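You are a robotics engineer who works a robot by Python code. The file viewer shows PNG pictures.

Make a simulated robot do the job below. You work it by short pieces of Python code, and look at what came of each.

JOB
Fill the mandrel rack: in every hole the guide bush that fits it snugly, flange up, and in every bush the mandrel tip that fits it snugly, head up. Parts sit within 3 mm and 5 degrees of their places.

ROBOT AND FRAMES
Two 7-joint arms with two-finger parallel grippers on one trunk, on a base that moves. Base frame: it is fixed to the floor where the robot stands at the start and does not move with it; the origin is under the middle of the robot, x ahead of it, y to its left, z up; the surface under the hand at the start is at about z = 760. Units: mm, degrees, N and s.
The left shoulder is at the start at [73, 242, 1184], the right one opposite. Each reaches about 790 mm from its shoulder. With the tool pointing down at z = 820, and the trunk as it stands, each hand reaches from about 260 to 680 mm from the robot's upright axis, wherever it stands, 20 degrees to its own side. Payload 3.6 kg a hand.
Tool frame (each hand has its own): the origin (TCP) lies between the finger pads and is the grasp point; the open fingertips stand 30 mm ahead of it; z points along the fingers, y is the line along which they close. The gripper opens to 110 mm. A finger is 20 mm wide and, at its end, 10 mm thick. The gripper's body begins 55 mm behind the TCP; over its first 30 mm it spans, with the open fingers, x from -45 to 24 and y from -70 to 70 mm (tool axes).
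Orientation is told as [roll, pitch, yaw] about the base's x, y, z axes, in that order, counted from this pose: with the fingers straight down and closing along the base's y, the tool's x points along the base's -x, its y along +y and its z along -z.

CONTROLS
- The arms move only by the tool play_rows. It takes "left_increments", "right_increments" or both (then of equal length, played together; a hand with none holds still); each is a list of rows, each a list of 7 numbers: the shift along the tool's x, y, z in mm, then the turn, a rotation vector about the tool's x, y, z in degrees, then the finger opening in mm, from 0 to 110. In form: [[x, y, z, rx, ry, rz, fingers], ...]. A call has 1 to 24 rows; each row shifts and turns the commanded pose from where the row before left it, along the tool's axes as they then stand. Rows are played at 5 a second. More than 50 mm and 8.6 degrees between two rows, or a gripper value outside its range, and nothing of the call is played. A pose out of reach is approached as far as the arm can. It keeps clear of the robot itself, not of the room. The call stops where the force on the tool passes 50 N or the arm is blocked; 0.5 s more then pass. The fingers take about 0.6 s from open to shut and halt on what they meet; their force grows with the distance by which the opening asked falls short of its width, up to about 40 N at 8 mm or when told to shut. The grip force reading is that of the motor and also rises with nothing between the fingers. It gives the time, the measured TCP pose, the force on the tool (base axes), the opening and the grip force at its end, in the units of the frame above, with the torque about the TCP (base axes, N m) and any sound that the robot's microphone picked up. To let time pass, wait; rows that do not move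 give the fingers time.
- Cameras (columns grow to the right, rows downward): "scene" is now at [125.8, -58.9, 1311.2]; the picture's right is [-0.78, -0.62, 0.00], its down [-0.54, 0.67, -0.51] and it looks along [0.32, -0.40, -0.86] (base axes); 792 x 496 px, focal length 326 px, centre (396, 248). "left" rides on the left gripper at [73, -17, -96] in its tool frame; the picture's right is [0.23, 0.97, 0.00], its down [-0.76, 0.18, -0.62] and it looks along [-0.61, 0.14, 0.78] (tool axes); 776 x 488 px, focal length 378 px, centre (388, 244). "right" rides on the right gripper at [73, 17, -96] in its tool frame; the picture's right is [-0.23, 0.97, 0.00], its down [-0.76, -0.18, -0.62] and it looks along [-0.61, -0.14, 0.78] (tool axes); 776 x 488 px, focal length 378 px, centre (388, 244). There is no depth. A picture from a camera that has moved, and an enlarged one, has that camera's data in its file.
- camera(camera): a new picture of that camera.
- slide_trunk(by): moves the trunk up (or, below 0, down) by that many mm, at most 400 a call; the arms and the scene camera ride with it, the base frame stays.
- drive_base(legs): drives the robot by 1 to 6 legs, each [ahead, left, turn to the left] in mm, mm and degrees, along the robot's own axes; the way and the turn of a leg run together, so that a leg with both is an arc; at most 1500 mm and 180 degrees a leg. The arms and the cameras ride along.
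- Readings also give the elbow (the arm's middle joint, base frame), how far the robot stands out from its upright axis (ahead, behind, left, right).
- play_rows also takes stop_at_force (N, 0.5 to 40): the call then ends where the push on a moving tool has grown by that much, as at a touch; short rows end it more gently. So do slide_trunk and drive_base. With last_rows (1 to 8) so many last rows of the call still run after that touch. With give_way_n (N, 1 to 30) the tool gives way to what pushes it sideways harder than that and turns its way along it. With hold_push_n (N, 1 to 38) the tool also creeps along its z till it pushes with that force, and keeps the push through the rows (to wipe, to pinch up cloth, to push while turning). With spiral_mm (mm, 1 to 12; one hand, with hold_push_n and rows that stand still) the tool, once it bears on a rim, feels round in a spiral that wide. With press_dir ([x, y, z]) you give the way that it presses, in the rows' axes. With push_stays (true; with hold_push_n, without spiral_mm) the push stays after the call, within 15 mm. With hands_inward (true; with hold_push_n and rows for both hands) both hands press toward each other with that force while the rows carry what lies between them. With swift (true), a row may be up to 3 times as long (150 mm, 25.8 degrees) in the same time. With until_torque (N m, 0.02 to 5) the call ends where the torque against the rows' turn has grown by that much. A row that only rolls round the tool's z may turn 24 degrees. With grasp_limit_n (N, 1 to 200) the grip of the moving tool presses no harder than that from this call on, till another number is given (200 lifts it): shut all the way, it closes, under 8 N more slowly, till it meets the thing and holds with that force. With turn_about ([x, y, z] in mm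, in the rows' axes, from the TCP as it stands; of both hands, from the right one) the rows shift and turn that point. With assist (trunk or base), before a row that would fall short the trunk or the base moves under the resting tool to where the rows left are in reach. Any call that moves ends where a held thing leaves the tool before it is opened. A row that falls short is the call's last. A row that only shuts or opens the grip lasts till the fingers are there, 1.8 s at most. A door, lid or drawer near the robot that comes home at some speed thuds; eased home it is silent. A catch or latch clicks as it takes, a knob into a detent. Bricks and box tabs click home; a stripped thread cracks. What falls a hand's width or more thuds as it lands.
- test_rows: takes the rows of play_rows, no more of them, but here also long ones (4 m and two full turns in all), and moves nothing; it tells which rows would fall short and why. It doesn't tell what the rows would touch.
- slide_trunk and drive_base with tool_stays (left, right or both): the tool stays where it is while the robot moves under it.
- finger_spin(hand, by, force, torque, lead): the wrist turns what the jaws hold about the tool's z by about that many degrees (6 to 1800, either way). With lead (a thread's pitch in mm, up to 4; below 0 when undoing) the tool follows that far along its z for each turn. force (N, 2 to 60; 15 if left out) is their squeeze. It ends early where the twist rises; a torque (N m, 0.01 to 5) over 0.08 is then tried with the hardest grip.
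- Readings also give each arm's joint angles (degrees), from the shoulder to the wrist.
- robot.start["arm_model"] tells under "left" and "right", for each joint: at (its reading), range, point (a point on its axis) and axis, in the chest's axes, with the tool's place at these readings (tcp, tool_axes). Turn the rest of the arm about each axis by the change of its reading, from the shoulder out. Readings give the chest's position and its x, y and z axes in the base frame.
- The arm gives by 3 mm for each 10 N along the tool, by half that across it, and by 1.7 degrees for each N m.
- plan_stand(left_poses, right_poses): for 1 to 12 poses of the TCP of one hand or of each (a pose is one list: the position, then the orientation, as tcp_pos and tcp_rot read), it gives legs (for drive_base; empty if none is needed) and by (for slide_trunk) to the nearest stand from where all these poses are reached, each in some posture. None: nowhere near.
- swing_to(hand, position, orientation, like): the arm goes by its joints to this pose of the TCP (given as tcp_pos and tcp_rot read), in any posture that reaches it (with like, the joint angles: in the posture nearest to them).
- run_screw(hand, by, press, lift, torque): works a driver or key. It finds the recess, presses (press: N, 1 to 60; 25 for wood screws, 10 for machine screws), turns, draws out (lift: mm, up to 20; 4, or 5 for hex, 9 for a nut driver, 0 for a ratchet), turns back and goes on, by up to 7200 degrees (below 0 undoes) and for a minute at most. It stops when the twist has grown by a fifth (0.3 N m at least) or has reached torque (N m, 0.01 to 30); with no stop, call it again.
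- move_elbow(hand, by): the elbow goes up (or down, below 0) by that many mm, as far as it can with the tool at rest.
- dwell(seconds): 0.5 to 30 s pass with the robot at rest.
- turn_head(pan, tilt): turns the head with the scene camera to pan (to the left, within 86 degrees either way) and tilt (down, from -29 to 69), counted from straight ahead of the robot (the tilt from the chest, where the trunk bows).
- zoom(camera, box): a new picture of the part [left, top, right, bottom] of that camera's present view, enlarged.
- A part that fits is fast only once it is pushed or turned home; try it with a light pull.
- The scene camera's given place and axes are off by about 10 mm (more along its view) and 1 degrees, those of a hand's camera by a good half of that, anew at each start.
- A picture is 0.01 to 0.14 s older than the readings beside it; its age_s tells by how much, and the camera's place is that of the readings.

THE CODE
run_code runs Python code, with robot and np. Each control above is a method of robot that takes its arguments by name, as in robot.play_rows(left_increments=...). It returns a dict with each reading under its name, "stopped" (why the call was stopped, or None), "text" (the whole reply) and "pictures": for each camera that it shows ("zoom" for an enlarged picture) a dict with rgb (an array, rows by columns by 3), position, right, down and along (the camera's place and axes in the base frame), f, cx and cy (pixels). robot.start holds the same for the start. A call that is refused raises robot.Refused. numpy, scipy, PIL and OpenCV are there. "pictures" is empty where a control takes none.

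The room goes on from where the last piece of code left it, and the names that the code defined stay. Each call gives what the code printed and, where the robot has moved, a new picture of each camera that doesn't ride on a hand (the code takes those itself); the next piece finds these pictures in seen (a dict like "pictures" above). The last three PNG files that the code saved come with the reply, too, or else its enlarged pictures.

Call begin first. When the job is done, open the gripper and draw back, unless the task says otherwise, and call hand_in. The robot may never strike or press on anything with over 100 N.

Request:
begin()

```text
The code runs in /workdir/runs/start0.
clock: 0.0
left_tcp_pos: [348.3, -17.6, 1156.5]
left_tcp_rot: [0.0, 0.0, -0.1]
left_ft_force: [0.5, 0.3, 0.3]
left_wrist_torque: [-0.01, 0.03, -0.01]
left_finger_gap: 109.9
left_grip_force: 0.0
left_joint angles: [132.7, 10.8, -93.6, 105.2, 155.0, -102.1, 123.5]
left_elbow: [333.3, 273.2, 1355.5]
right_tcp_pos: [367.6, -436.5, 1116.8]
right_tcp_rot: [0.0, 0.0, -0.1]
right_ft_force: [-0.1, 0.7, 0.4]
right_wrist_torque: [0.02, 0.0, 0.0]
right_finger_gap: 110.0
right_grip_force: 0.0
right_joint angles: [78.5, 83.9, -44.4, 114.8, 162.6, -151.6, 95.2]
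right_elbow: [131.2, -551.4, 1181.3]
trunk travel left (down, up): [-300.0, 463.0]
robot x, y, heading: [0.4, 0.4, -0.1]
stands out: [417.0, 293.0, 324.0, 617.0]
chest position: [53.5, 0.2, 1187.3]
chest axes: [[0.989, 0.0, -0.1479], [0.0, 1.0, 0.0002], [0.1479, -0.0002, 0.989]]
head pan, tilt: [-51.4, 59.4]
at 0 s; pictures: scene
```

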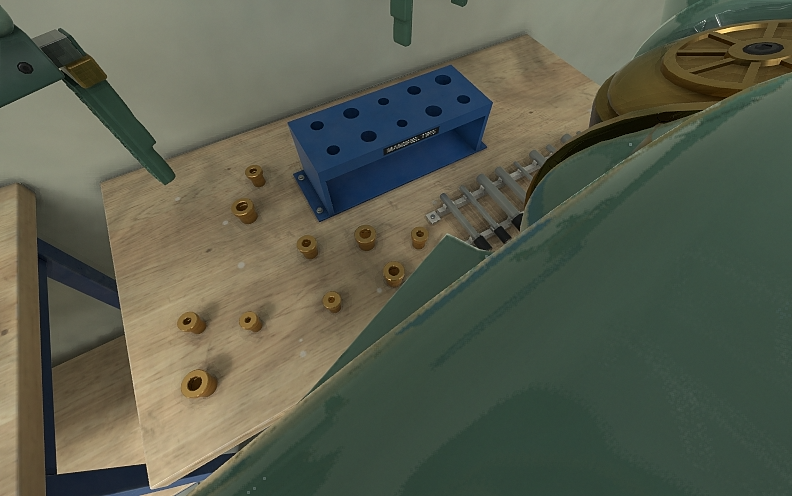

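```python
import numpy as np, cv2, json
from PIL import Image
print({k:(v if k not in('pictures',) else None) for k,v in robot.start.items()})
L=robot.camera(camera='left'); R=robot.camera(camera='right')
print(L['text']); 
for n,d in (('left',L),('right',R)):
    p=d['pictures'][n]
    print({k:v for k,v in p.items() if k!='rgb'})
    Image.fromarray(p['rgb']).save(n+'.png')
z=robot.zoom(camera='scene',box=[150,40,600,420])
Image.fromarray(z['pictures']['zoom']['rgb']).save('z.png')
print({k:v for k,v in z['pictures']['zoom'].items() if k!='rgb'}, z['pictures']['zoom']['rgb'].shape)
```

```text
{'stopped': None, 'text': 'clock: 0.0\nleft_tcp_pos: [348.3, -17.6, 1156.5]\nleft_tcp_rot: [0.0, 0.0, -0.1]\nleft_ft_force: [0.5, 0.3, 0.3]\nleft_wrist_torque: [-0.01, 0.03, -0.01]\nleft_finger_gap: 109.9\nleft_grip_force: 0.0\nleft_joint angles: [132.7, 10.8, -93.6, 105.2, 155.0, -102.1, 123.5]\nleft_elbow: [333.3, 273.2, 1355.5]\nright_tcp_pos: [367.6, -436.5, 1116.8]\nright_tcp_rot: [0.0, 0.0, -0.1]\nright_ft_force: [-0.1, 0.7, 0.4]\nright_wrist_torque: [0.02, 0.0, 0.0]\nright_finger_gap: 110.0\nright_grip_force: 0.0\nright_joint angles: [78.5, 83.9, -44.4, 114.8, 162.6, -151.6, 95.2]\nright_elbow: [131.2, -551.4, 1181.3]\ntrunk travel left (down, up): [-300.0, 463.0]\nrobot x, y, heading: [0.4, 0.4, -0.1]\nstands out: [417.0, 293.0, 324.0, 617.0]\nchest position: [53.5, 0.2, 1187.3]\nchest axes: [[0.989, 0.0, -0.1479], [0.0, 1.0, 0.0002], [0.1479, -0.0002, 0.989]]\nhead pan, tilt: [-51.4, 59.4]', 'clock': 0.0, 'left_tcp_pos': [348.3, -17.6, 1156.5], 'left_tcp_rot': [0.0, 0.0, -0.1], 'left_ft_force': [0.5, 0.3, 0.3], 'left_wrist_torque': [-0.01, 0.03, -0.01], 'left_finger_gap': 109.9, 'left_grip_force': 0.0, 'left_joint angles': [132.7, 10.8, -93.6, 105.2, 155.0, -102.1, 123.5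], 'left_elbow': [333.3, 273.2, 1355.5], 'right_tcp_pos': [367.6, -436.5, 1116.8], 'right_tcp_rot': [0.0, 0.0, -0.1], 'right_ft_force': [-0.1, 0.7, 0.4], 'right_wrist_torque': [0.02, 0.0, 0.0], 'right_finger_gap': 110.0, 'right_grip_force': 0.0, 'right_joint angles': [78.5, 83.9, -44.4, 114.8, 162.6, -151.6, 95.2], 'right_elbow': [131.2, -551.4, 1181.3], 'trunk travel left (down, up)': [-300.0, 463.0], 'robot x, y, heading': [0.4, 0.4, -0.1], 'stands out': [417.0, 293.0, 324.0, 617.0], 'chest position': [53.5, 0.2, 1187.3], 'chest axes': [[0.989, 0.0, -0.1479], [0.0, 1.0, 0.0002], [0.1479, -0.0002, 0.989]], 'head pan, tilt': [-51.4, 59.4], 'pictures': None, 'arm_model': {'left': {'at': [132.67, 10.76, -93.62, 105.15, 154.99, -102.06, 123.47], 'range': [[-66.0, 170.0], [-23.0, 147.0], [-147.0, 147.0], [2.0, 144.0], [-164.0, 164.0], [-164.0, 164.0], [-172.0, 172.0]], 'point': [[19.4, 173.9, 0.2], [19.4, 242.0, 0.2], [87.0, 259.4, 62.5], [250.0, 271.6, 210.3], [270.2, 177.7, 220.8], [267.2, -17.2, 201.8], [275.4, -17.2, 147.4]], 'axis': [[0.0, -1.0, 0.0002], [-0.6781, 0.0002, 0.735], [-0.7221, -0.1868, -0.6661], [0.6681, 0.0618, -0.7415], [0.0154, 0.9952, 0.0968], [-0.7889, 0.4771, 0.3873], [-0.1485, 0.0001, 0.9889]], 'slides': [False, False, False, False, False, False, False], 'tcp': [295.4, -17.2, 13.9], 'tool_axes': [[-0.9889, -0.0008, -0.1485], [-0.0007, 1.0, -0.0002], [0.1485, -0.0001, -0.9889]]}, 'right': {'at': [78.49, 83.93, -44.38, 114.83, 162.59, -151.61, 95.24], 'range': [[-66.0, 170.0], [-23.0, 147.0], [-147.0, 147.0], [2.0, 144.0], [-164.0, 164.0], [-164.0, 164.0], [-172.0, 172.0]], 'point': [[19.4, -173.4, 0.2], [19.4, -241.5, 0.3], [29.1, -334.5, -1.7], [75.8, -549.5, 10.1], [153.5, -530.3, 64.3], [291.4, -435.3, 165.8], [299.5, -435.3, 111.4]], 'axis': [[0.0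, -1.0, 0.0002], [-0.1991, -0.0002, -0.98], [0.1037, -0.9944, -0.0209], [-0.5572, -0.0754, 0.8269], [0.7042, 0.4849, 0.5187], [0.9266, 0.0791, -0.3676], [0.1475, -0.0006, -0.9891]], 'slides': [False, False, False, False, False, False, False], 'tcp': [319.4, -435.4, -22.1], 'tool_axes': [[-0.9891, -0.0003, -0.1475], [-0.0002, 1.0, -0.0006], [0.1475, -0.0006, -0.9891]]}}}
taken
{'position': array([ 275. ,  -36.7, 1252.1]), 'right': array([-2.261e-01,  9.741e-01, -5.000e-04]), 'down': array([0.7623, 0.1772, 0.6226]), 'along': array([ 0.6065,  0.1404, -0.7826]), 'f': 377.5, 'cx': 388.0, 'cy': 244.0, 'age_s': 0.046}
{'position': array([ 294.6, -419.9, 1213. ]), 'right': array([2.278e-01, 9.737e-01, 2.000e-04]), 'down': array([ 0.7626, -0.1785,  0.6218]), 'along': array([ 0.6055, -0.1415, -0.7832]), 'f': 377.5, 'cx': 388.0, 'cy': 244.0, 'age_s': 0.041}
{'position': array([ 125.8,  -58.9, 1311.2]), 'right': array([-7.818e-01, -6.235e-01,  2.000e-04]), 'down': array([-0.5371,  0.6732, -0.5082]), 'along': array([ 0.3168, -0.3975, -0.8612]), 'f': 426.0, 'cx': 423.4, 'cy': 271.5, 'age_s': 0.043} (496, 792, 3)
at 0 s; pictures: left.png, right.png, z.png
```

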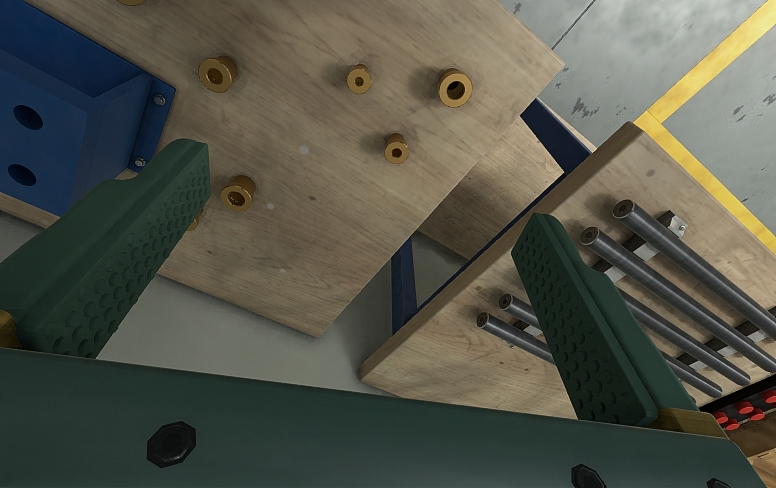

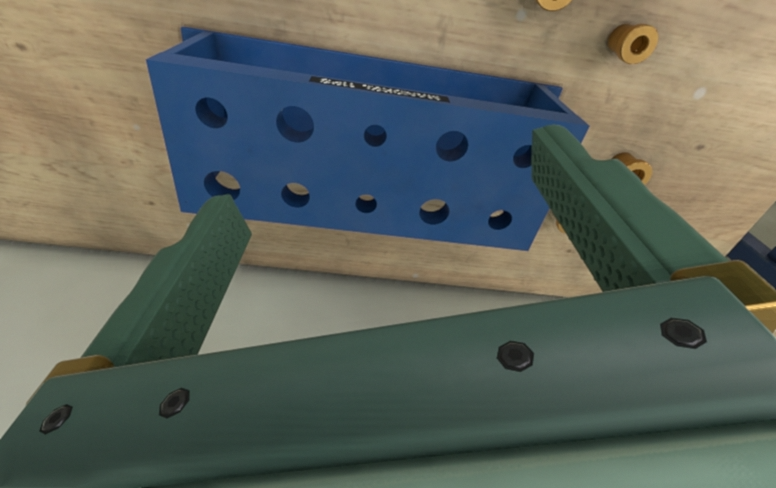

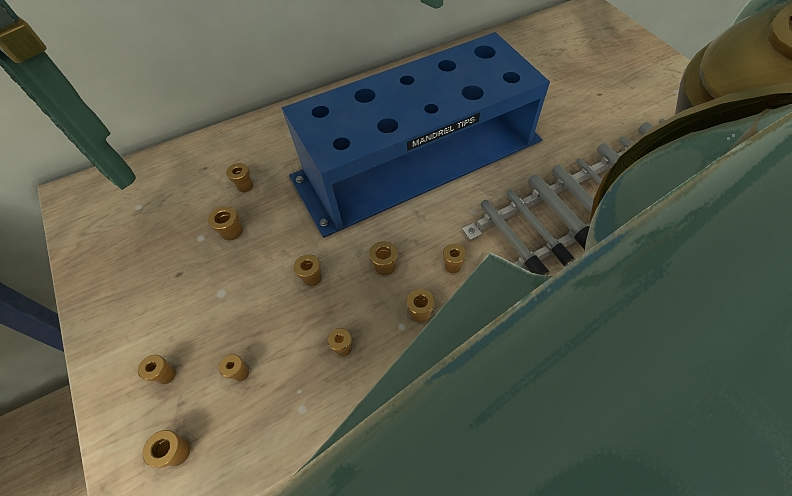

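```python
from scipy.spatial.transform import Rotation as Rot
R0=np.diag([-1.,1,-1])
def rpy2R(r): return Rot.from_euler('xyz',r,degrees=True).as_matrix()@R0
def R2rpy(R): return Rot.from_matrix(R@R0.T).as_euler('xyz',degrees=True)
def ray(p,u,v):
    d=np.array(p['along'])+np.array(p['right'])*(u-p['cx'])/p['f']+np.array(p['down'])*(v-p['cy'])/p['f']
    return d/np.linalg.norm(d)
def onz(p,u,v,z):
    d=ray(p,u,v); o=np.array(p['position']); return o+d*(z-o[2])/d[2]
def proj(p,X):
    d=np.array(X,float)-np.array(p['position']); a=d@np.array(p['along'])
    return np.array([p['cx']+p['f']*(d@np.array(p['right']))/a, p['cy']+p['f']*(d@np.array(p['down']))/a]).T
def tri(obs):
    A=np.zeros((3,3));b=np.zeros(3)
    for p,u,v in obs:
        d=ray(p,u,v);M=np.eye(3)-np.outer(d,d);A+=M;b+=M@np.array(p['position'])
    X=np.linalg.solve(A,b)
    return X,[np.round(proj(p,X)-[u,v],1) for p,u,v in obs]
np.set_printoptions(precision=2,suppress=True,linewidth=160)
S0=robot.start['pictures']['scene']; PL=L['pictures']['left']; PR=R['pictures']['right']
print('table corners')
for uv in [(101,182),(526,33),(150,487)]: print(onz(S0,*uv,760))
print('left view table corners', onz(PL,318,337,760), onz(PL,565,66,760))
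print('rack corners', tri([(S0,289,123),(PR,529,250)]), tri([(S0,450,65),(PR,180,211)]), tri([(S0,492,102),(PR,148,60)]),tri([(S0,322,181),(PR,587,126)]))
for uv in [(254,172),(243,206),(306,244),(365,233),(418,233),(394,270),(331,299),(247,319),(188,320),(195,382)]:
    print(uv,onz(S0,*uv,790))
print('bush',tri([(S0,195,382),(PL,455,90)]),tri([(S0,188,320),(PL,397,152)]),tri([(S0,306,244),(PL,215,75)]))
print('rail',onz(S0,432,217,765),onz(S0,565,137,775))
```

```text
table corners
[948.5  -37.08 760.  ]
[  502.04 -1200.     760.  ]
[354.93 193.85 760.  ]
left view table corners [929.09 -34.02 760.  ] [339.48 198.09 760.  ]
rack corners (array([ 584.38, -329.71,  907.21]), [array([4. , 3.7]), array([3.3, 7.8])]) (array([ 440.6 , -639.93,  931.4 ]), [array([3.6, 0.8]), array([7. , 5.8])]) (array([ 320.72, -594.05,  928.69]), [array([ 1.9, -0.2]), array([5.2, 3.6])]) (array([ 457.98, -277.76,  891.04]), [array([1.4, 0.9]), array([1.2, 2.8])])
(254, 172) [ 674.5  -257.41  790.  ]
(243, 206) [ 618.6 -184.5  790. ]
(306, 244) [ 454.37 -201.41  790.  ]
(365, 233) [ 384.43 -288.57  790.  ]
(418, 233) [ 305.45 -351.58  790.  ]
(394, 270) [ 291.9  -261.62  790.  ]
(331, 299) [ 341.11 -152.03  790.  ]
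(247, 319) [424.47 -40.83 790.  ]
(188, 320) [498.79  20.61 790.  ]
(195, 382) [407.25  69.22 790.  ]
bush (array([373.31,  54.91, 853.01]), [array([-0.8,  0.7]), array([-1.1, -0.3])]) (array([450.59,  12.27, 857.3 ]), [array([-1.2,  1. ]), array([-1.7, -0.3])]) (array([ 414.56, -183.21,  852.11]), [array([-0.3,  0.7]), array([-1.3,  0.2])])
rail [ 314.99 -415.18  765.  ] [ 199.5  -798.62  775.  ]
at 0 s; pictures: none, as the robot has not moved
```

```python
ims=[]
for pan,tilt in [(0,69),(40,60),(-86,50),(-20,45)]:
    r=robot.turn_head(pan=pan,tilt=tilt)
    c=robot.camera(camera='scene')['pictures']['scene']
    ims.append(c['rgb']); print(pan,tilt,{k:v for k,v in c.items() if k!='rgb'})
print(r['text'])
Image.fromarray(np.vstack([np.hstack(ims[:2]),np.hstack(ims[2:])])).save('look.png')
```

```text
0 69 {'position': array([ 140.3,   -0.4, 1300. ]), 'right': array([-0., -1., -0.]), 'down': array([-0.93,  0.  , -0.36]), 'along': array([ 0.36, -0.  , -0.93]), 'f': 326.3, 'cx': 396.0, 'cy': 248.0, 'age_s': 0.036}
40 60 {'position': array([ 135.8,   47.3, 1310.4]), 'right': array([ 0.64, -0.77, -0.  ]), 'down': array([-0.66, -0.56, -0.5 ]), 'along': array([ 0.38,  0.32, -0.87]), 'f': 326.3, 'cx': 396.0, 'cy': 248.0, 'age_s': 0.033}
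-86 50 {'position': array([  85.4,  -86.7, 1324.5]), 'right': array([-1.  , -0.07,  0.  ]), 'down': array([-0.06,  0.76, -0.64]), 'along': array([ 0.05, -0.64, -0.77]), 'f': 326.3, 'cx': 396.0, 'cy': 248.0, 'age_s': 0.026}
-20 45 {'position': array([ 165.6,  -31.8, 1332.5]), 'right': array([-0.34, -0.94,  0.  ]), 'down': array([-0.66,  0.24, -0.71]), 'along': array([ 0.67, -0.24, -0.71]), 'f': 326.3, 'cx': 396.0, 'cy': 248.0, 'age_s': 0.022}
clock: 7.3
left_tcp_pos: [348.3, -17.6, 1156.5]
left_tcp_rot: [0.0, 0.0, -0.1]
left_ft_force: [0.4, -0.7, 0.0]
left_wrist_torque: [0.05, -0.03, 0.01]
left_finger_gap: 109.9
left_grip_force: 0.1
left_joint angles: [132.7, 10.8, -93.6, 105.2, 155.0, -102.1, 123.5]
left_elbow: [333.3, 273.2, 1355.5]
right_tcp_pos: [367.6, -436.5, 1116.8]
right_tcp_rot: [0.0, 0.1, -0.1]
right_ft_force: [-0.8, 0.1, -0.6]
right_wrist_torque: [-0.01, -0.02, 0.0]
right_finger_gap: 110.0
right_grip_force: 0.0
right_joint angles: [78.5, 83.9, -44.4, 114.8, 162.6, -151.6, 95.2]
right_elbow: [131.2, -551.4, 1181.3]
trunk travel left (down, up): [-300.0, 463.0]
robot x, y, heading: [0.4, 0.4, -0.1]
stands out: [417.0, 293.0, 324.0, 617.0]
chest position: [53.5, 0.3, 1187.3]
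chest axes: [[0.989, 0.0, -0.1479], [0.0, 1.0, 0.0002], [0.1479, -0.0002, 0.989]]
head pan, tilt: [-20.0, 44.9]
at 7 s; pictures: scene, look.png
```

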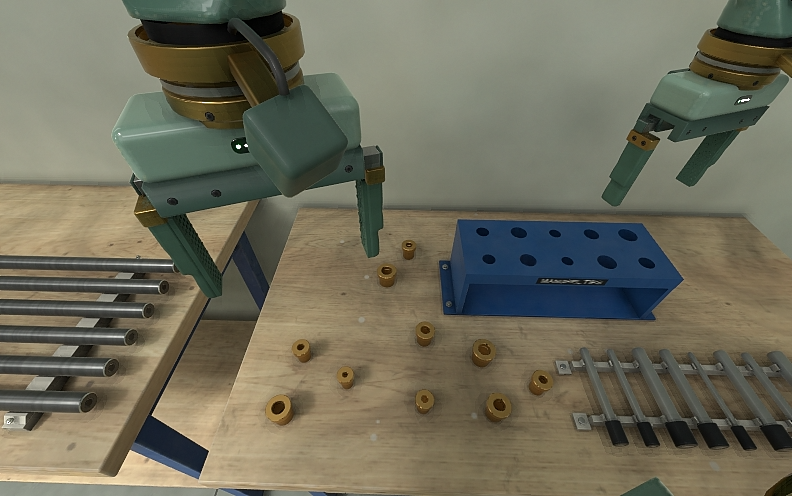

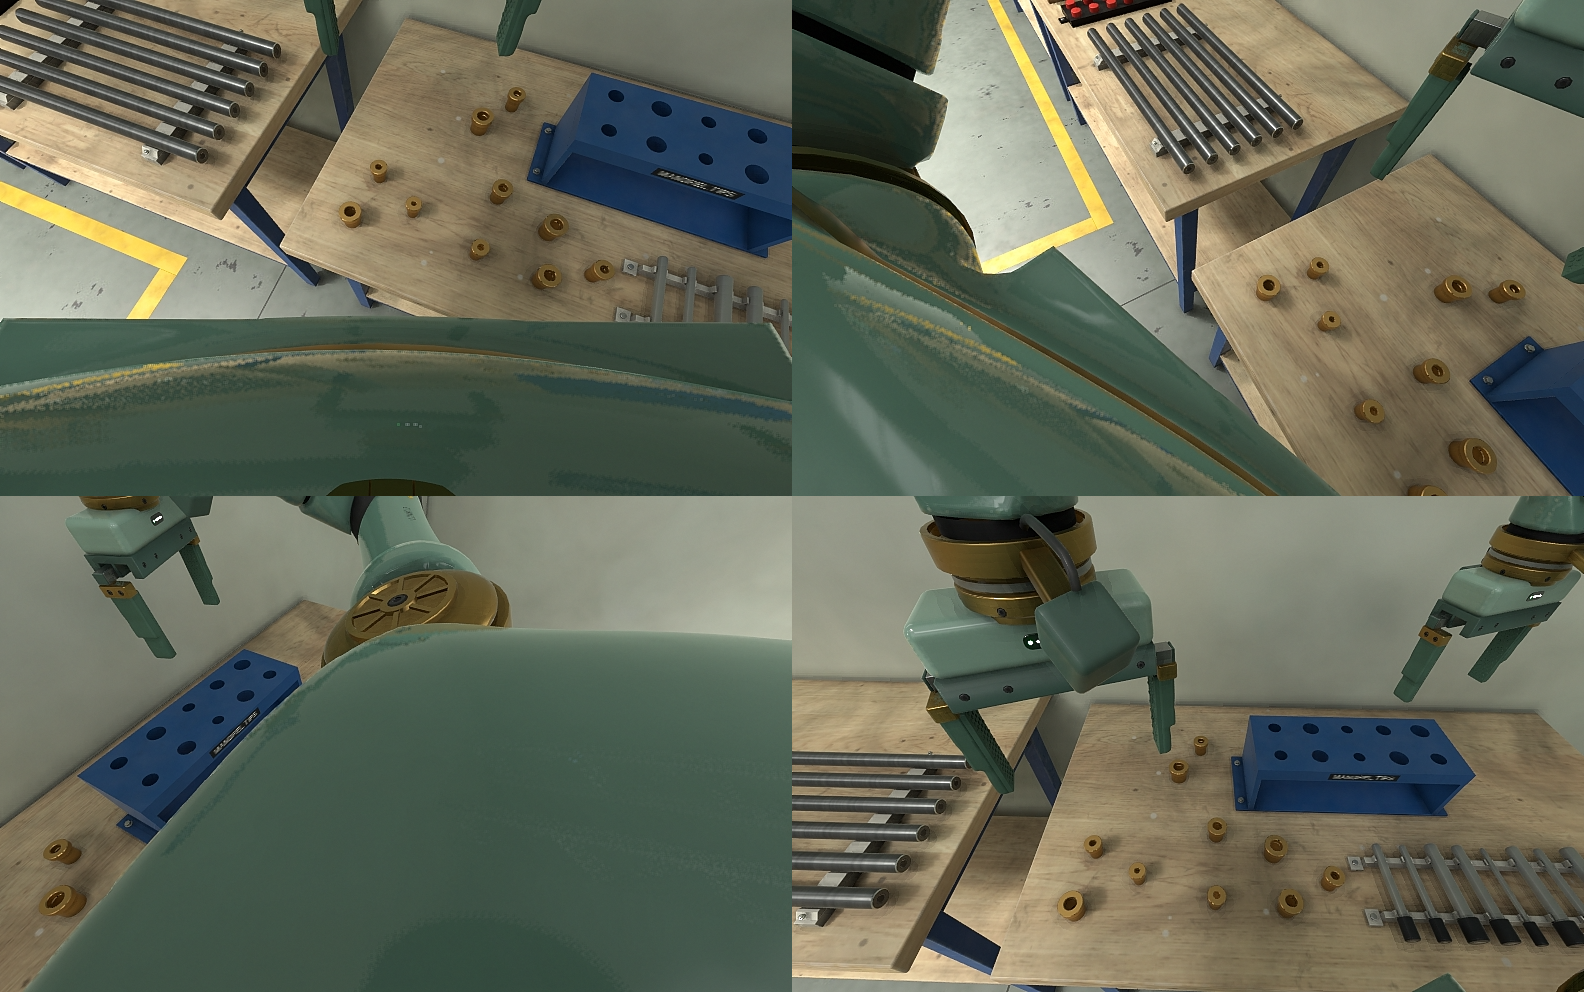

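```python
r=robot.turn_head(pan=-33,tilt=50)
c=robot.camera(camera='scene')['pictures']['scene']; S1=c
print({k:v for k,v in c.items() if k!='rgb'})
z=robot.zoom(camera='scene',box=[440,270,790,480])['pictures']['zoom']; Image.fromarray(z['rgb']).save('z1.png')
z=robot.zoom(camera='scene',box=[340,150,620,320])['pictures']['zoom']; Image.fromarray(z['rgb']).save('z2.png')
```

```text
{'position': array([ 151.8,  -47.4, 1324.5]), 'right': array([-0.54, -0.84,  0.  ]), 'down': array([-0.64,  0.42, -0.64]), 'along': array([ 0.54, -0.35, -0.77]), 'f': 326.3, 'cx': 396.0, 'cy': 248.0, 'age_s': 0.034}
at 8 s; pictures: scene, z1.png, z2.png
```

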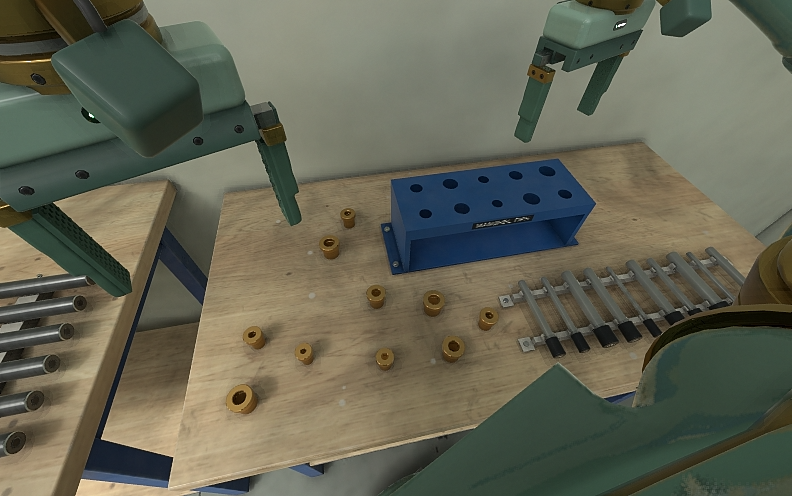

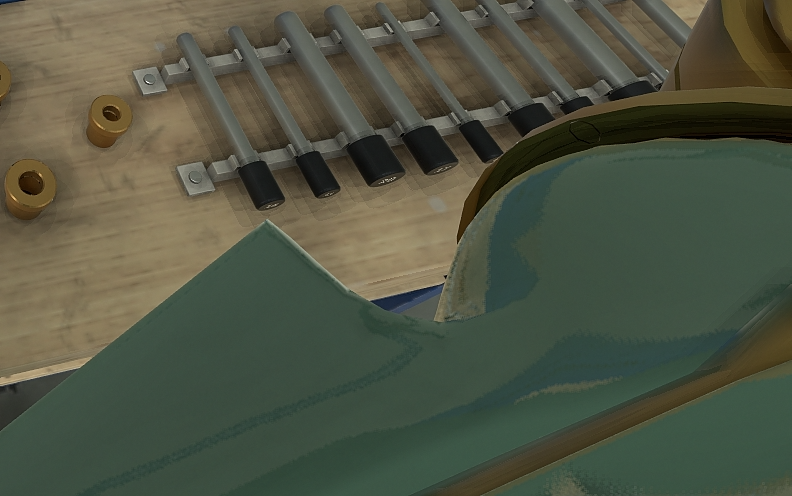

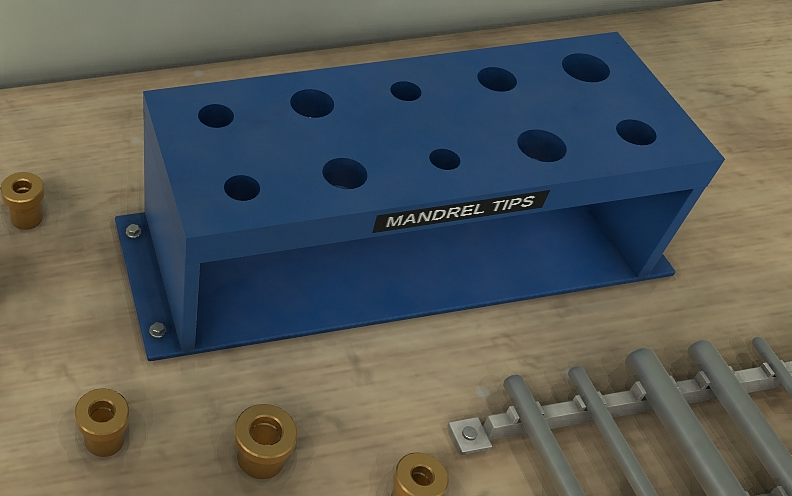

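```python
import time, pickle
ST=dict(r)
def upd(r):
    global ST
    for k,v in r.items():
        if k!='pictures': ST[k]=v
    return r
def pose(h): return np.array(ST[h+'_tcp_pos'],float), rpy2R(ST[h+'_tcp_rot'])
FING={'left':110,'right':110}
def mkrows(p0,Ra,p1,Rb,f,step=40,astep=7.5,n=None):
    p0=np.array(p0,float);p1=np.array(p1,float)
    rv=Rot.from_matrix(Ra.T@Rb).as_rotvec(degrees=True)
    if n is None: n=int(max(1,np.ceil(np.linalg.norm(p1-p0)/step),np.ceil(np.linalg.norm(rv)/astep)))
    rows=[];Rc=Ra.copy();dR=Rot.from_rotvec(rv/n,degrees=True).as_matrix()
    for i in range(n):
        rows.append([float(x) for x in list(Rc.T@(p1-p0)/n)+list(rv/n)+[f]]);Rc=Rc@dR
    return rows
def play(h,rows,**kw):
    r=None
    for i in range(0,len(rows),24):
        r=upd(robot.play_rows(**{h+'_increments':rows[i:i+24]},**kw))
        FING[h]=rows[min(i+23,len(rows)-1)][6]
        if r['stopped']: break
    return r
def brief(h):
    return f"{h} p={np.array(ST[h+'_tcp_pos'])} rot={np.array(ST[h+'_tcp_rot'])} F={np.array(ST[h+'_ft_force'])} T={np.array(ST[h+'_wrist_torque'])} gap={ST[h+'_finger_gap']} gf={ST[h+'_grip_force']} q={np.array(ST[h+'_joint angles'])} elb={np.array(ST[h+'_elbow'])}"
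def go(h,p,R=None,f=None,step=40,astep=7.5,quiet=False,**kw):
    p0,Ra=pose(h)
    if R is None: R=Ra
    elif np.shape(R)==(3,): R=rpy2R(R)
    if f is None: f=FING[h]
    r=play(h,mkrows(p0,Ra,p,R,f,step,astep),**kw)
    p1,R1=pose(h)
    e=np.linalg.norm(p1-np.array(p)); ea=np.degrees(Rot.from_matrix(R1.T@R).magnitude())
    if r['stopped'] or not quiet or e>3 or ea>1.5: print(brief(h),'err %.1f mm %.1f deg'%(e,ea),'STOP: '+str(r['stopped']) if r['stopped'] else '')
    return r
def test(h,p,R):
    p0,Ra=pose(h)
    if np.shape(R)==(3,): R=rpy2R(R)
    rows=mkrows(p0,Ra,p,R,FING[h])
    if len(rows)>24: rows=mkrows(p0,Ra,p,R,FING[h],n=24)
    return robot.test_rows(**{h+'_increments':rows})['text']
def snap(h,box=None):
    d=robot.camera(camera=h) if box is None else robot.zoom(camera=h,box=[float(x) for x in box])
    p=dict(d['pictures'][h if box is None else 'zoom'])
    if h!='scene': p['tp'],p['tR']=pose(h)
    p['hand']=h
    return p
def save(p,name):
    Image.fromarray(p['rgb'] if isinstance(p,dict) else p).save(name+'.png')
print(test('left',[420,-120,1080],[0,20,-20]))
print(robot.plan_stand(left_poses=[[420,-120,1080,0,20,-20]])['text'])
d=robot.camera(camera='left'); print(d.keys()); print(d['pictures']['left']['position'].tolist(),d['pictures']['left']['along'].tolist())
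```

```text
every row is in reach
legs: [[0.0, -75.0, 0.0], [0.0, 0.0, -15.0]]
by: 0.0
dict_keys(['stopped', 'text', 'taken', 'pictures'])
[275.0, -36.7, 1252.1] [0.6065, 0.1404, -0.7826]
at 8 s; pictures: scene
```

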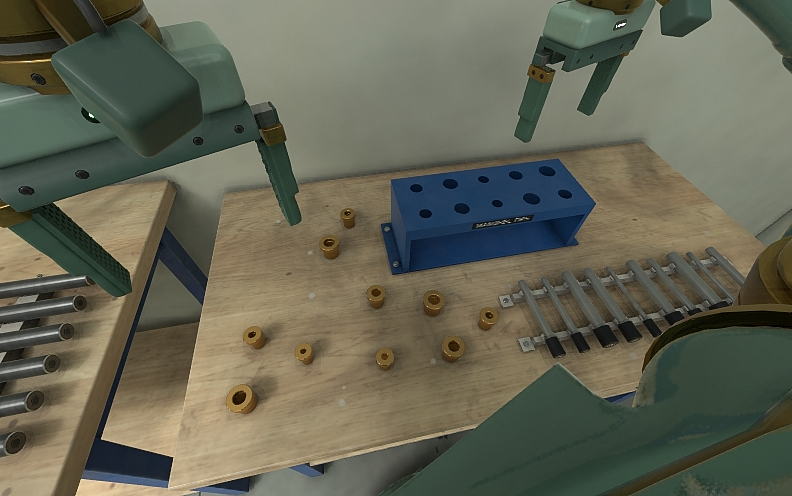

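```python
V=[]
go('left',[400,-150,1080],[0,25,-20]); V.append(snap('left')); save(V[-1],'a')
go('left',[450,0,1080],[0,25,-20]); V.append(snap('left')); save(V[-1],'b')
```

```text
left p=[ 390.  -123.7 1094.8] rot=[  0.7  19.9 -15.4] F=[ 0.2  0.4 -0.4] T=[0.   0.   0.02] gap=109.9 gf=0.0 q=[ 103.8  -16.3  -77.9   61.   164.6 -143.9  124.4] elb=[ 364.   126.4 1217. ] err 31.8 mm 6.7 deg 
left p=[ 394.2 -119.6 1094.7] rot=[  0.7  19.9 -15.4] F=[ 0.  -0.2 -0.1] T=[-0.01 -0.03 -0.03] gap=109.9 gf=0.0 q=[ 103.8  -15.7  -78.1   61.3  164.8 -144.   124. ] elb=[ 364.4  127.3 1211.8] err 132.8 mm 6.7 deg
at 11 s; pictures: scene, a.png, b.png
```

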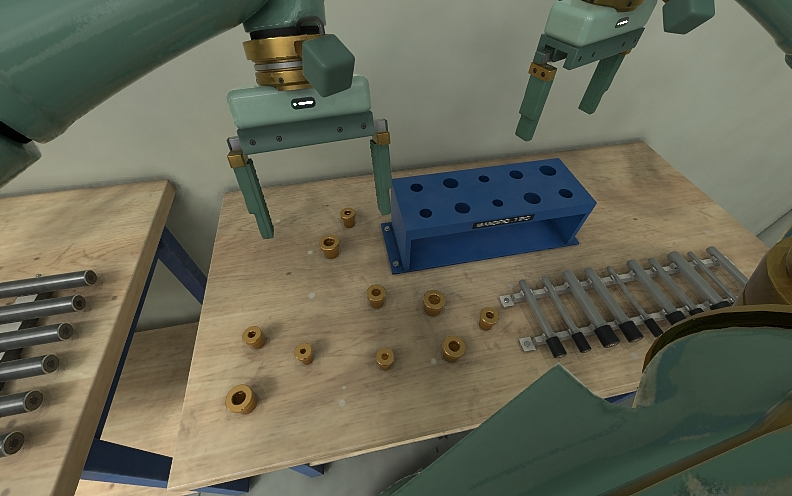

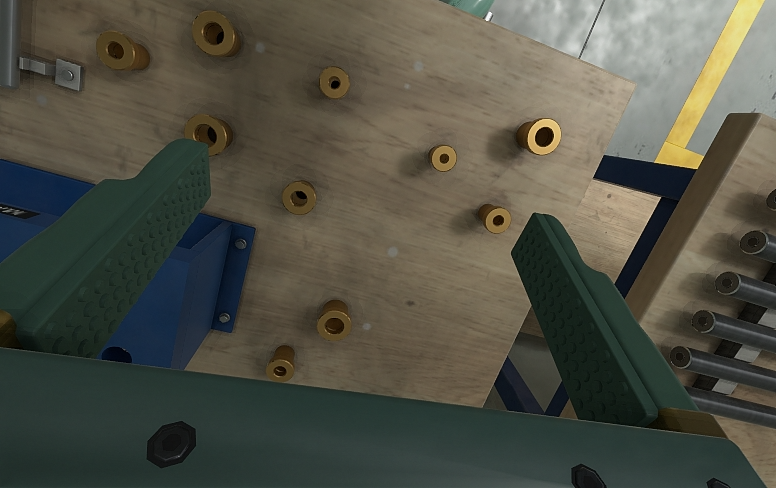

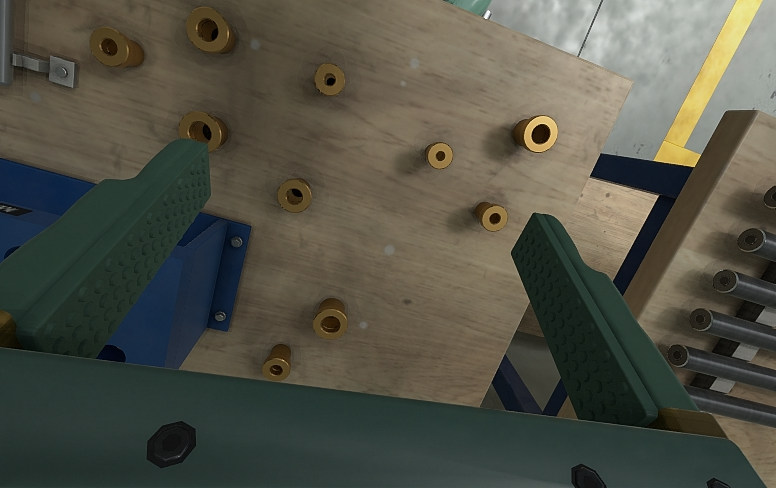

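```python
print(ST['text'])
AM=robot.start['arm_model']
def rodr(a,t):
    K=np.array([[0,-a[2],a[1]],[a[2],0,-a[0]],[-a[1],a[0],0]]);return np.eye(3)+np.sin(t)*K+(1-np.cos(t))*K@K
_AM={h:dict(ax=np.array(AM[h]['axis'])/np.linalg.norm(AM[h]['axis'],axis=1)[:,None],pt=np.array(AM[h]['point']),at=np.array(AM[h]['at']),rg=np.array(AM[h]['range']),tcp=np.array(AM[h]['tcp']),T=np.array(AM[h]['tool_axes']).T) for h in AM}
def chest(): return np.array(ST['chest position'],float),np.array(ST['chest axes'],float).T
def fk(h,q,ch=None,full=False):
    m=_AM[h];Rm=np.eye(3);t=np.zeros(3);P=[];A=[]
    for i in range(7):
        P.append(Rm@m['pt'][i]+t);A.append(Rm@m['ax'][i])
        Ri=rodr(m['ax'][i],np.radians(q[i]-m['at'][i]))
        t=Rm@(m['pt'][i]-Ri@m['pt'][i])+t;Rm=Rm@Ri
    cp,cR=ch or chest()
    p=cp+cR@(Rm@m['tcp']+t);Rt=cR@Rm@m['T']
    if full: return p,Rt,np.array(P)@cR.T+cp,np.array(A)@cR.T
    return p,Rt
for h in('left','right'):
    p,Rt=fk(h,ST[h+'_joint angles']);print(p,R2rpy(Rt),ST[h+'_tcp_pos'],ST[h+'_tcp_rot'])
for a,b in [((455,90),(544,136)),((397,152),(497,220)),((215,75),(298,198)),((359,78),(443,158)),((236,195),(334,325)),((565,66),(635,86)),((160,100),(240,244))]:
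    print(tri([(PL,*a),(V[0],*b)]))
print(tri([(S1,240,398),(V[0],544,136)]),tri([(S1,375,293),(V[0],298,198)]),tri([(S1,170,485),(V[0],635,86)]))
```

```text
clock: 11.2
left_tcp_pos: [394.2, -119.6, 1094.7]
left_tcp_rot: [0.7, 19.9, -15.4]
left_ft_force: [0.0, -0.2, -0.1]
left_wrist_torque: [-0.01, -0.03, -0.03]
left_finger_gap: 109.9
left_grip_force: 0.0
left_joint angles: [103.8, -15.7, -78.1, 61.3, 164.8, -144.0, 124.0]
left_elbow: [364.4, 127.3, 1211.8]
left hand out of reach, approached as far as the arm can: row 1 (row 1: joint 5 at its end (1 is at the shoulder); short by 27.0 mm and 2.0 degrees)
right_tcp_pos: [367.5, -436.7, 1116.9]
right_tcp_rot: [0.0, 0.1, -0.1]
right_ft_force: [-0.5, -0.6, -0.1]
right_wrist_torque: [0.0, 0.01, 0.01]
right_finger_gap: 110.0
right_grip_force: 0.1
right_joint angles: [81.1, 84.1, -46.6, 114.8, 163.2, -151.9, 95.5]
right_elbow: [131.2, -551.4, 1181.3]
left joints allow a turn about the tool's z of: [300.0, -50.0]
trunk travel left (down, up): [-300.0, 463.0]
robot x, y, heading: [0.4, 0.4, -0.1]
stands out: [516.0, 293.0, 307.0, 617.0]
chest position: [55.1, -1.0, 1185.1]
chest axes: [[0.9887, 0.0001, -0.1497], [0.0, 1.0, 0.0004], [0.1497, -0.0004, 0.9887]]
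head pan, tilt: [-32.9, 50.0]
[ 393.   -120.51 1093.97] [  0.69  19.93 -15.54] [394.2, -119.6, 1094.7] [0.7, 19.9, -15.4]
[ 366.9  -436.48 1118.26] [-0.05  0.    0.04] [367.5, -436.7, 1116.9] [0.0, 0.1, -0.1]
(array([386.18,  67.95, 804.04]), [array([0.2, 0.8]), array([-0.5, -0.7])])
(array([477.68,  22.24, 798.09]), [array([0.2, 0.7]), array([-0.4, -0.7])])
(array([ 434.23, -201.1 ,  797.33]), [array([0.8, 1.2]), array([-0.9, -1. ])])
(array([401.77, -40.9 , 795.61]), [array([0.7, 2. ]), array([-1.2, -1.8])])
(array([ 589.35, -178.62,  804.06]), [array([0.6, 2.3]), array([-1.2, -2.4])])
(array([341.08, 203.41, 749.13]), [array([0. , 0.1]), array([-0.1, -0.2])])
(array([ 491.78, -282.27,  765.22]), [array([0.6, 0.7]), array([-0.6, -0.6])])
(array([387.94,  64.97, 819.34]), [array([3.1, 0.5]), array([3.6, 2.1])]) (array([ 429.66, -189.42,  832.21]), [array([ 3. , -0.8]), array([5.5, 1.1])]) (array([344.46, 182.48, 784.7 ]), [array([3.9, 0.5]), array([3.9, 2.2])])
at 11 s; pictures: none, as the robot has not moved
```

```python
r=upd(robot.drive_base(legs=[[-120,0,0]])); print(r['text'])
ims=[]
for pan,tilt in [(-86,15),(-55,25)]:
    r=upd(robot.turn_head(pan=pan,tilt=tilt))
    ims.append(snap('scene')['rgb'])
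r=upd(robot.turn_head(pan=-10,tilt=60))
a=snap('left');save(a,'a'); 
save(np.hstack(ims),'look')
```

```text
clock: 12.7
left_tcp_pos: [272.1, -120.1, 1093.6]
left_tcp_rot: [0.5, 19.4, -15.5]
left_ft_force: [-0.4, -0.2, -0.1]
left_wrist_torque: [-0.01, -0.04, -0.01]
left_finger_gap: 109.9
left_grip_force: 0.1
left_joint angles: [103.6, -15.4, -77.8, 61.9, 164.2, -143.7, 124.0]
left_elbow: [243.4, 129.9, 1214.3]
right_tcp_pos: [245.0, -436.8, 1118.0]
right_tcp_rot: [0.0, 0.0, -0.1]
right_ft_force: [-0.3, 0.7, 1.0]
right_wrist_torque: [-0.02, -0.02, 0.02]
right_finger_gap: 110.0
right_grip_force: 0.2
right_joint angles: [81.1, 84.1, -46.6, 114.8, 163.2, -151.9, 95.5]
right_elbow: [12.0, -547.3, 1183.0]
trunk travel left (down, up): [-298.0, 465.0]
robot x, y, heading: [-116.6, 2.2, -0.1]
stands out: [515.0, 302.0, 307.0, 617.0]
chest position: [-67.3, -1.1, 1184.1]
chest axes: [[0.9889, -0.0003, -0.1486], [0.0003, 1.0, 0.0002], [0.1486, -0.0003, 0.9889]]
head pan, tilt: [-32.9, 50.0]
at 17 s; pictures: scene, a.png, look.png
```

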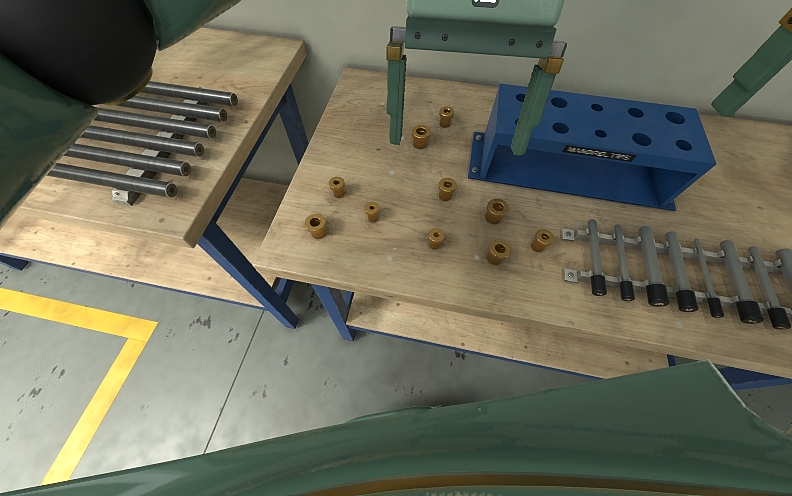

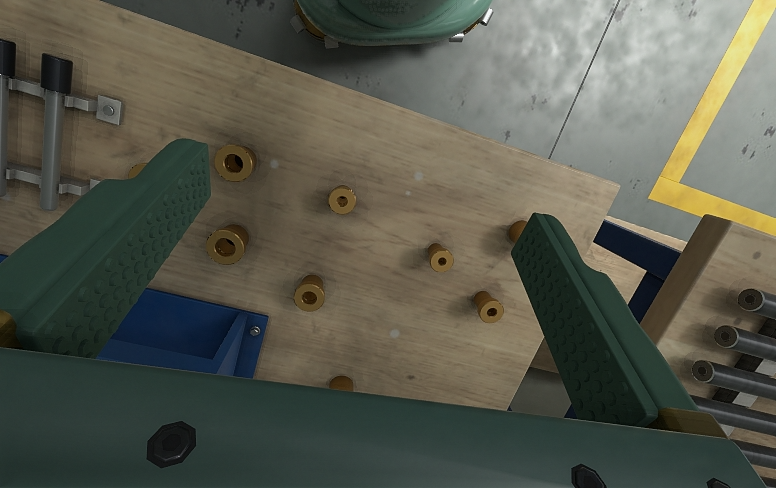

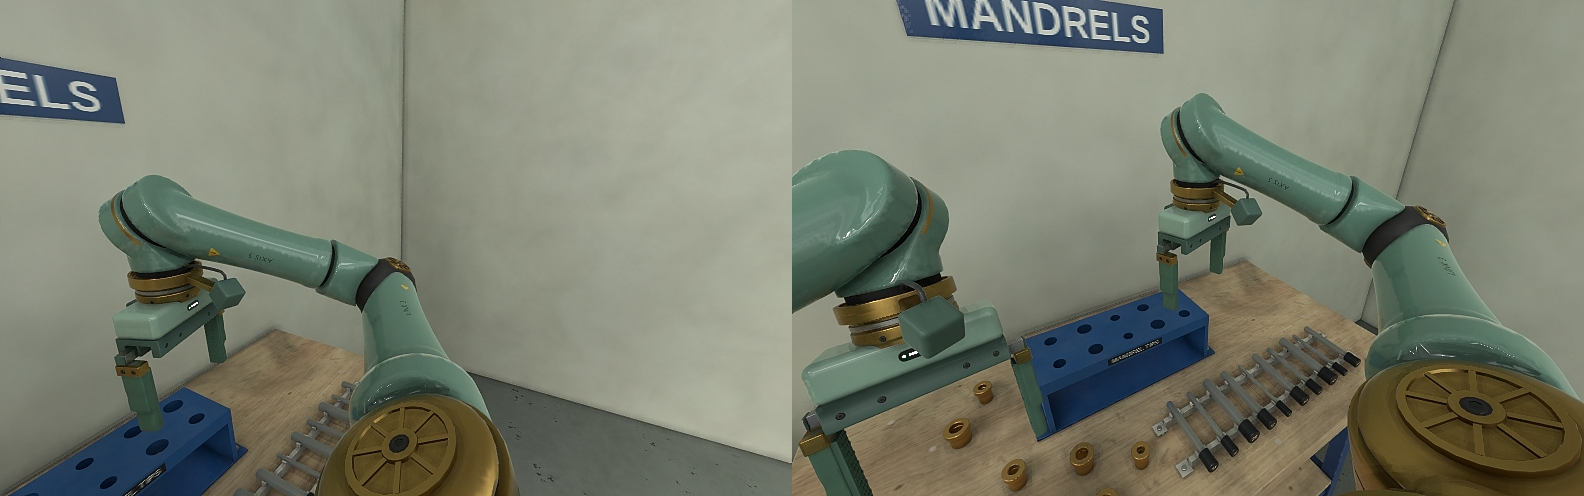

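```python
print('base front',onz(a,400,45,250),onz(a,400,45,150),onz(a,490,15,100))
print('bush check',onz(a,441,261,798),onz(a,491,312,798),onz(a,310,297,798))
YAW=-21.0
def Rz(d): return Rot.from_euler('z',d,degrees=True).as_matrix()
def Ry(d): return Rot.from_euler('y',d,degrees=True).as_matrix()
def Rx(d): return Rot.from_euler('x',d,degrees=True).as_matrix()
RT=Rz(YAW)
def T2B(p): return RT@np.array(p,float)
def B2T(p): return RT.T@np.array(p,float)
def ik(h,p,R,q0,ch=None,iters=60,center=0.15):
    m=_AM[h];q=np.array(q0,float);mid=m['rg'].mean(1);half=(m['rg'][:,1]-m['rg'][:,0])/2
    for it in range(iters):
        pc,Rc,P,A=fk(h,q,ch,True)
        e=np.r_[(p-pc)/300,Rot.from_matrix(R@Rc.T).as_rotvec()]
        J=np.vstack([np.cross(A,pc-P).T/300,A.T])
        Jp=J.T@np.linalg.inv(J@J.T+1e-3*np.eye(6))
        n=np.linalg.norm(e)
        dq=Jp@(e*min(1,0.4/max(n,1e-9)))
        if it<iters-8 and center:
            x=(q-mid)/half; g=-center*x**7*3
            dq+=(np.eye(7)-np.linalg.pinv(J)@J)@np.clip(g,-0.2,0.2)
        q=np.clip(q+np.degrees(dq),m['rg'][:,0],m['rg'][:,1])
    pc,Rc,P,A=fk(h,q,ch,True)
    err=np.linalg.norm(p-pc)+5*np.degrees(Rot.from_matrix(R@Rc.T).magnitude())
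    return q,err,np.min(np.minimum(q-m['rg'][:,0],m['rg'][:,1]-q)),P[3]
def ikall(h,p,R,ch=None,n=24,seed=0):
    rs=np.random.RandomState(seed);m=_AM[h];out=[]
    for i in range(n):
        q,err,mg,el=ik(h,np.array(p,float),R,rs.uniform(m['rg'][:,0],m['rg'][:,1]),ch)
        if err<2 and not any(np.abs(q-o[0]).max()<25 for o in out): out.append((q,mg,el))
    return sorted(out,key=lambda o:-o[1])
def chest_at(u,v,dz=0):
    return T2B([u+54,v,1186+dz]),RT@Ry(8.55)
ch=chest_at(0,-300)
t=time.time()
for tp in [(336,202,825),(697,0,825),(396,-223,825),(580,-130,920),(650,-430,920)]:
    for o in ikall('left',T2B(tp),rpy2R([0,0,YAW]),ch,n=12): print(tp,o[0].round(),round(o[1]),B2T(o[2]).round())
print(time.time()-t)
```

```text
base front [ 98.56 -12.39 250.  ] [ 84.49  -0.37 150.  ] [ 17.8  246.17 100.  ]
bush check [407.29 -39.84 798.  ] [482.95  23.65 798.  ] [ 439.34 -198.56  798.  ]
(336, 202, 825) [-10.  91. -15. 106.  99. -67.  38.] 38 [ 100.  254. 1174.]
(336, 202, 825) [ 80.  -9. 104. 106. -38. -96. -73.] 14 [ 367.  -79. 1076.]
(336, 202, 825) [ -33.  113.  -11.  106.  -94.   39. -170.] 2 [ 173.  231. 1252.]
(396, -223, 825) [  92.   23. -115.  108. -127.   78. -112.] 32 [ 368.   37. 1139.]
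(580, -130, 920) [  83.   26.  -78.   73.  111. -111.   81.] 49 [ 357.   54. 1112.]
(580, -130, 920) [ 102.   25. -111.   73. -106.   86. -159.] 13 [ 368.   49. 1191.]
0.9414753913879395
at 17 s; pictures: none, as the robot has not moved
```

```python
r=upd(robot.drive_base(legs=[[0,0,-21],[0,-240,0]])); print(r['text'])
print(B2T(ST['robot x, y, heading'][:2]+[0]),B2T(ST['chest position']))
r=upd(robot.slide_trunk(by=-80)); print(r['text']);print(B2T(ST['chest position']))
r=upd(robot.turn_head(pan=0,tilt=50))
a=snap('left');save(a,'a')
```

```text
clock: 20.6
left_tcp_pos: [121.2, -470.0, 1093.8]
left_tcp_rot: [0.5, 19.6, -36.2]
left_ft_force: [0.4, -0.2, 0.2]
left_wrist_torque: [-0.01, -0.02, -0.01]
left_finger_gap: 109.9
left_grip_force: 0.0
left_joint angles: [103.6, -15.4, -77.8, 61.8, 164.2, -143.7, 124.0]
left_elbow: [183.6, -225.4, 1213.9]
right_tcp_pos: [-14.7, -756.8, 1116.9]
right_tcp_rot: [-0.1, 0.1, -20.6]
right_ft_force: [0.2, 0.5, 0.3]
right_wrist_torque: [0.01, 0.01, -0.04]
right_finger_gap: 110.0
right_grip_force: 0.0
right_joint angles: [81.1, 84.1, -46.6, 114.8, 163.2, -151.9, 95.5]
right_elbow: [-276.6, -780.1, 1186.0]
trunk travel left (down, up): [-298.0, 465.0]
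robot x, y, heading: [-205.8, -218.9, -20.8]
stands out: [516.0, 301.0, 308.0, 616.0]
chest position: [-153.7, -238.4, 1184.6]
chest axes: [[0.9252, -0.3487, -0.1498], [0.3527, 0.9357, -0.0003], [0.1403, -0.0525, 0.9887]]
head pan, tilt: [-9.9, 59.9]
[-113.68 -278.11    0.  ] [ -58.06 -277.65 1184.6 ]
clock: 22.1
left_tcp_pos: [120.9, -469.1, 1014.9]
left_tcp_rot: [0.6, 19.4, -36.0]
left_ft_force: [0.8, 0.7, -0.2]
left_wrist_torque: [0.04, -0.01, -0.01]
left_finger_gap: 109.9
left_grip_force: 0.0
left_joint angles: [112.3, -13.1, -82.7, 70.1, 163.8, -132.6, 121.0]
left_elbow: [216.0, -224.1, 1151.5]
right_tcp_pos: [-16.1, -756.6, 1037.2]
right_tcp_rot: [-0.1, -0.2, -20.6]
right_ft_force: [0.0, 0.2, 0.2]
right_wrist_torque: [0.01, 0.0, -0.01]
right_finger_gap: 110.0
right_grip_force: 0.0
right_joint angles: [86.5, 90.2, -47.6, 120.1, 162.0, -146.1, 91.1]
right_elbow: [-280.8, -783.1, 1114.4]
trunk travel left (down, up): [-218.0, 545.0]
robot x, y, heading: [-205.8, -218.5, -20.8]
stands out: [515.0, 301.0, 306.0, 618.0]
chest position: [-127.6, -250.1, 1105.2]
chest axes: [[0.9107, -0.3433, -0.2295], [0.3528, 0.9357, 0.0002], [0.2147, -0.0811, 0.9733]]
head pan, tilt: [-9.9, 59.9]
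[ -29.5  -279.22 1105.2 ]
at 23 s; pictures: scene, a.png
```

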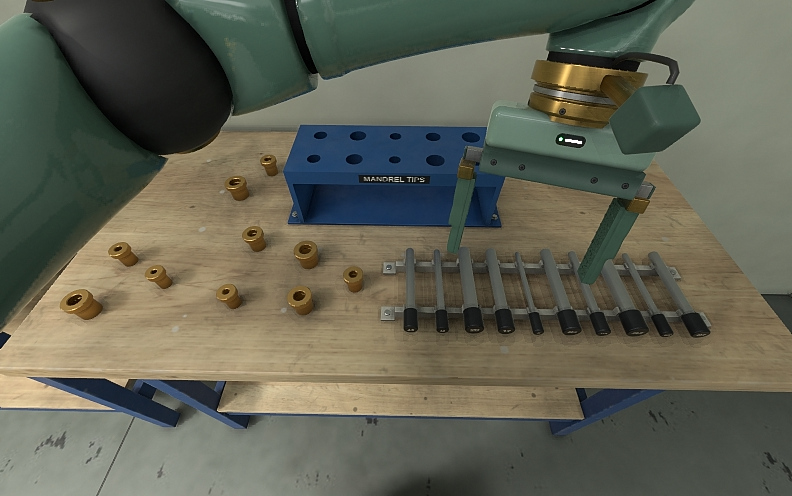

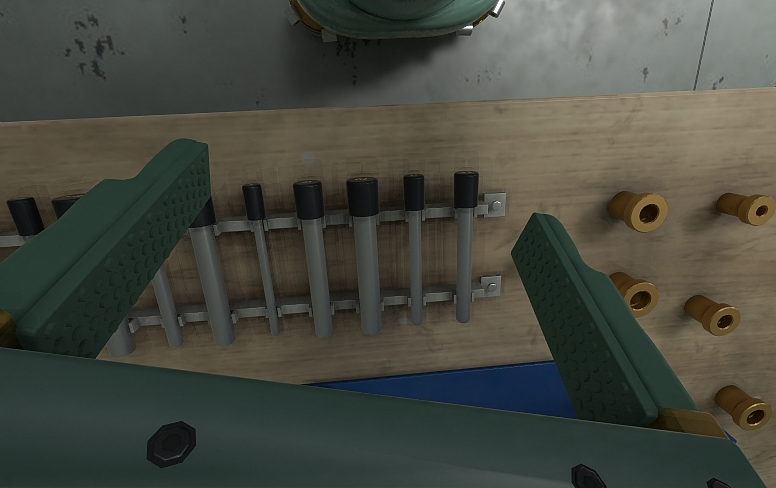

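```python
S2=seen['scene']
for uv in [(320,135),(470,137),(313,159),(435,160),(301,125),(284,171)]: print('rack',uv,B2T(onz(S2,*uv,880)))
for uv in [(411,322),(410,250),(695,325),(653,253)]: print('mand',uv,B2T(onz(S2,*uv,780)))
print('shelf',B2T(onz(S2,400,415,200)),'leg',B2T(onz(S2,245,428,0)),B2T(onz(S2,553,435,0)),'edge',B2T(onz(S2,400,379,760)))
print('base front',B2T(onz(a,410,37,250)),B2T(onz(a,410,37,150)))
def chest_at(u,v,low=80):
    return T2B([u+55+0.357*low,v,1185-low]),RT@Ry(8.6+0.059*low)
for u,low in [(10,80),(10,140),(40,80)]:
  ch=chest_at(u,-300,low); print('stand',u,low)
  for tp in [(336,202,825),(336,202,950),(697,0,825),(697,0,950),(396,-223,825),(580,-130,920),(650,-430,920),(650,-430,980)]:
    o=ikall('left',T2B(tp),rpy2R([0,0,YAW]),ch,n=16)
    print(tp,[(x[0].round().astype(int).tolist(),round(x[1])) for x in o[:2]])
```

```text
rack (320, 135) [ 690.35 -118.74  880.  ]
rack (470, 137) [ 685.08 -421.6   880.  ]
rack (313, 159) [ 608.29 -118.55  880.  ]
rack (435, 160) [ 606.75 -345.83  880.  ]
rack (301, 125) [728.57 -72.76 880.  ]
rack (284, 171) [571.65 -72.72 880.  ]
mand (411, 322) [ 327.74 -298.59  780.  ]
mand (410, 250) [ 472.07 -299.94  780.  ]
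mand (695, 325) [ 325.87 -734.64  780.  ]
mand (653, 253) [ 468.18 -740.91  780.  ]
shelf [ 327.79 -286.88  200.  ] leg [328.99 236.95   0.  ] [ 315.74 -801.17    0.  ] edge [ 248.11 -281.72  760.  ]
base front [ 106.58 -274.29  250.  ] [  90.96 -259.58  150.  ]
stand 10 80
(336, 202, 825) [([-31, 65, 42, 119, 110, -115, 50], 25), ([-5, 128, -36, 119, 121, -32, 17], 19)]
(336, 202, 950) [([-44, 73, 73, 121, 140, -136, 66], 22), ([114, -8, 90, 121, -67, -104, -80], 15)]
(697, 0, 825) [([86, 18, -54, 31, 91, -111, 44], 29), ([80, 4, 8, 31, 35, -121, 34], 27)]
(697, 0, 950) [([101, 22, -70, 36, 116, -124, 55], 34), ([93, -4, 34, 36, 89, 140, 109], 19)]
(396, -223, 825) [([107, 25, -111, 123, -123, 85, -107], 21)]
(580, -130, 920) [([118, 31, -110, 88, -105, 94, -155], 17)]
(650, -430, 920) []
(650, -430, 980) []
stand 10 140
(336, 202, 825) [([-39, 65, 61, 125, 125, -125, 57], 19), ([109, -6, 97, 125, -57, -100, -88], 17)]
(336, 202, 950) [([79, 114, -51, 122, -113, 117, 153], 19), ([123, -8, 82, 122, -73, -110, -80], 15)]
(697, 0, 825) [([97, 29, -71, 51, 113, -117, 59], 47), ([86, -10, 41, 51, 85, 137, 105], 13)]
(697, 0, 950) [([113, 28, -81, 46, 132, -129, 65], 32), ([121, -16, 100, 46, -65, -117, 10], 7)]
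(396, -223, 825) [([117, 27, -105, 129, -116, 91, -106], 15)]
(580, -130, 920) [([128, 33, -108, 92, -104, 101, -156], 16)]
(650, -430, 920) []
(650, -430, 980) []
stand 40 80
(336, 202, 825) [([-36, 59, 48, 124, 111, -119, 49], 20), ([97, -5, 103, 124, -47, -99, -89], 18)]
(336, 202, 950) [([114, -6, 89, 126, -67, -103, -87], 17), ([96, 113, -77, 126, -122, 115, 155], 17)]
(697, 0, 825) [([84, 29, -65, 52, 104, -112, 56], 50), ([74, -9, 35, 52, 97, 131, 111], 14)]
(697, 0, 950) [([103, 32, -79, 55, 125, -121, 64], 39), ([93, -17, 57, 55, 63, 138, 96], 6)]
(396, -223, 825) [([107, 25, -112, 128, -125, 86, -100], 16)]
(580, -130, 920) [([119, 35, -110, 96, -106, 93, -149], 23)]
(650, -430, 920) []
(650, -430, 980) []
at 23 s; pictures: none, as the robot has not moved
```

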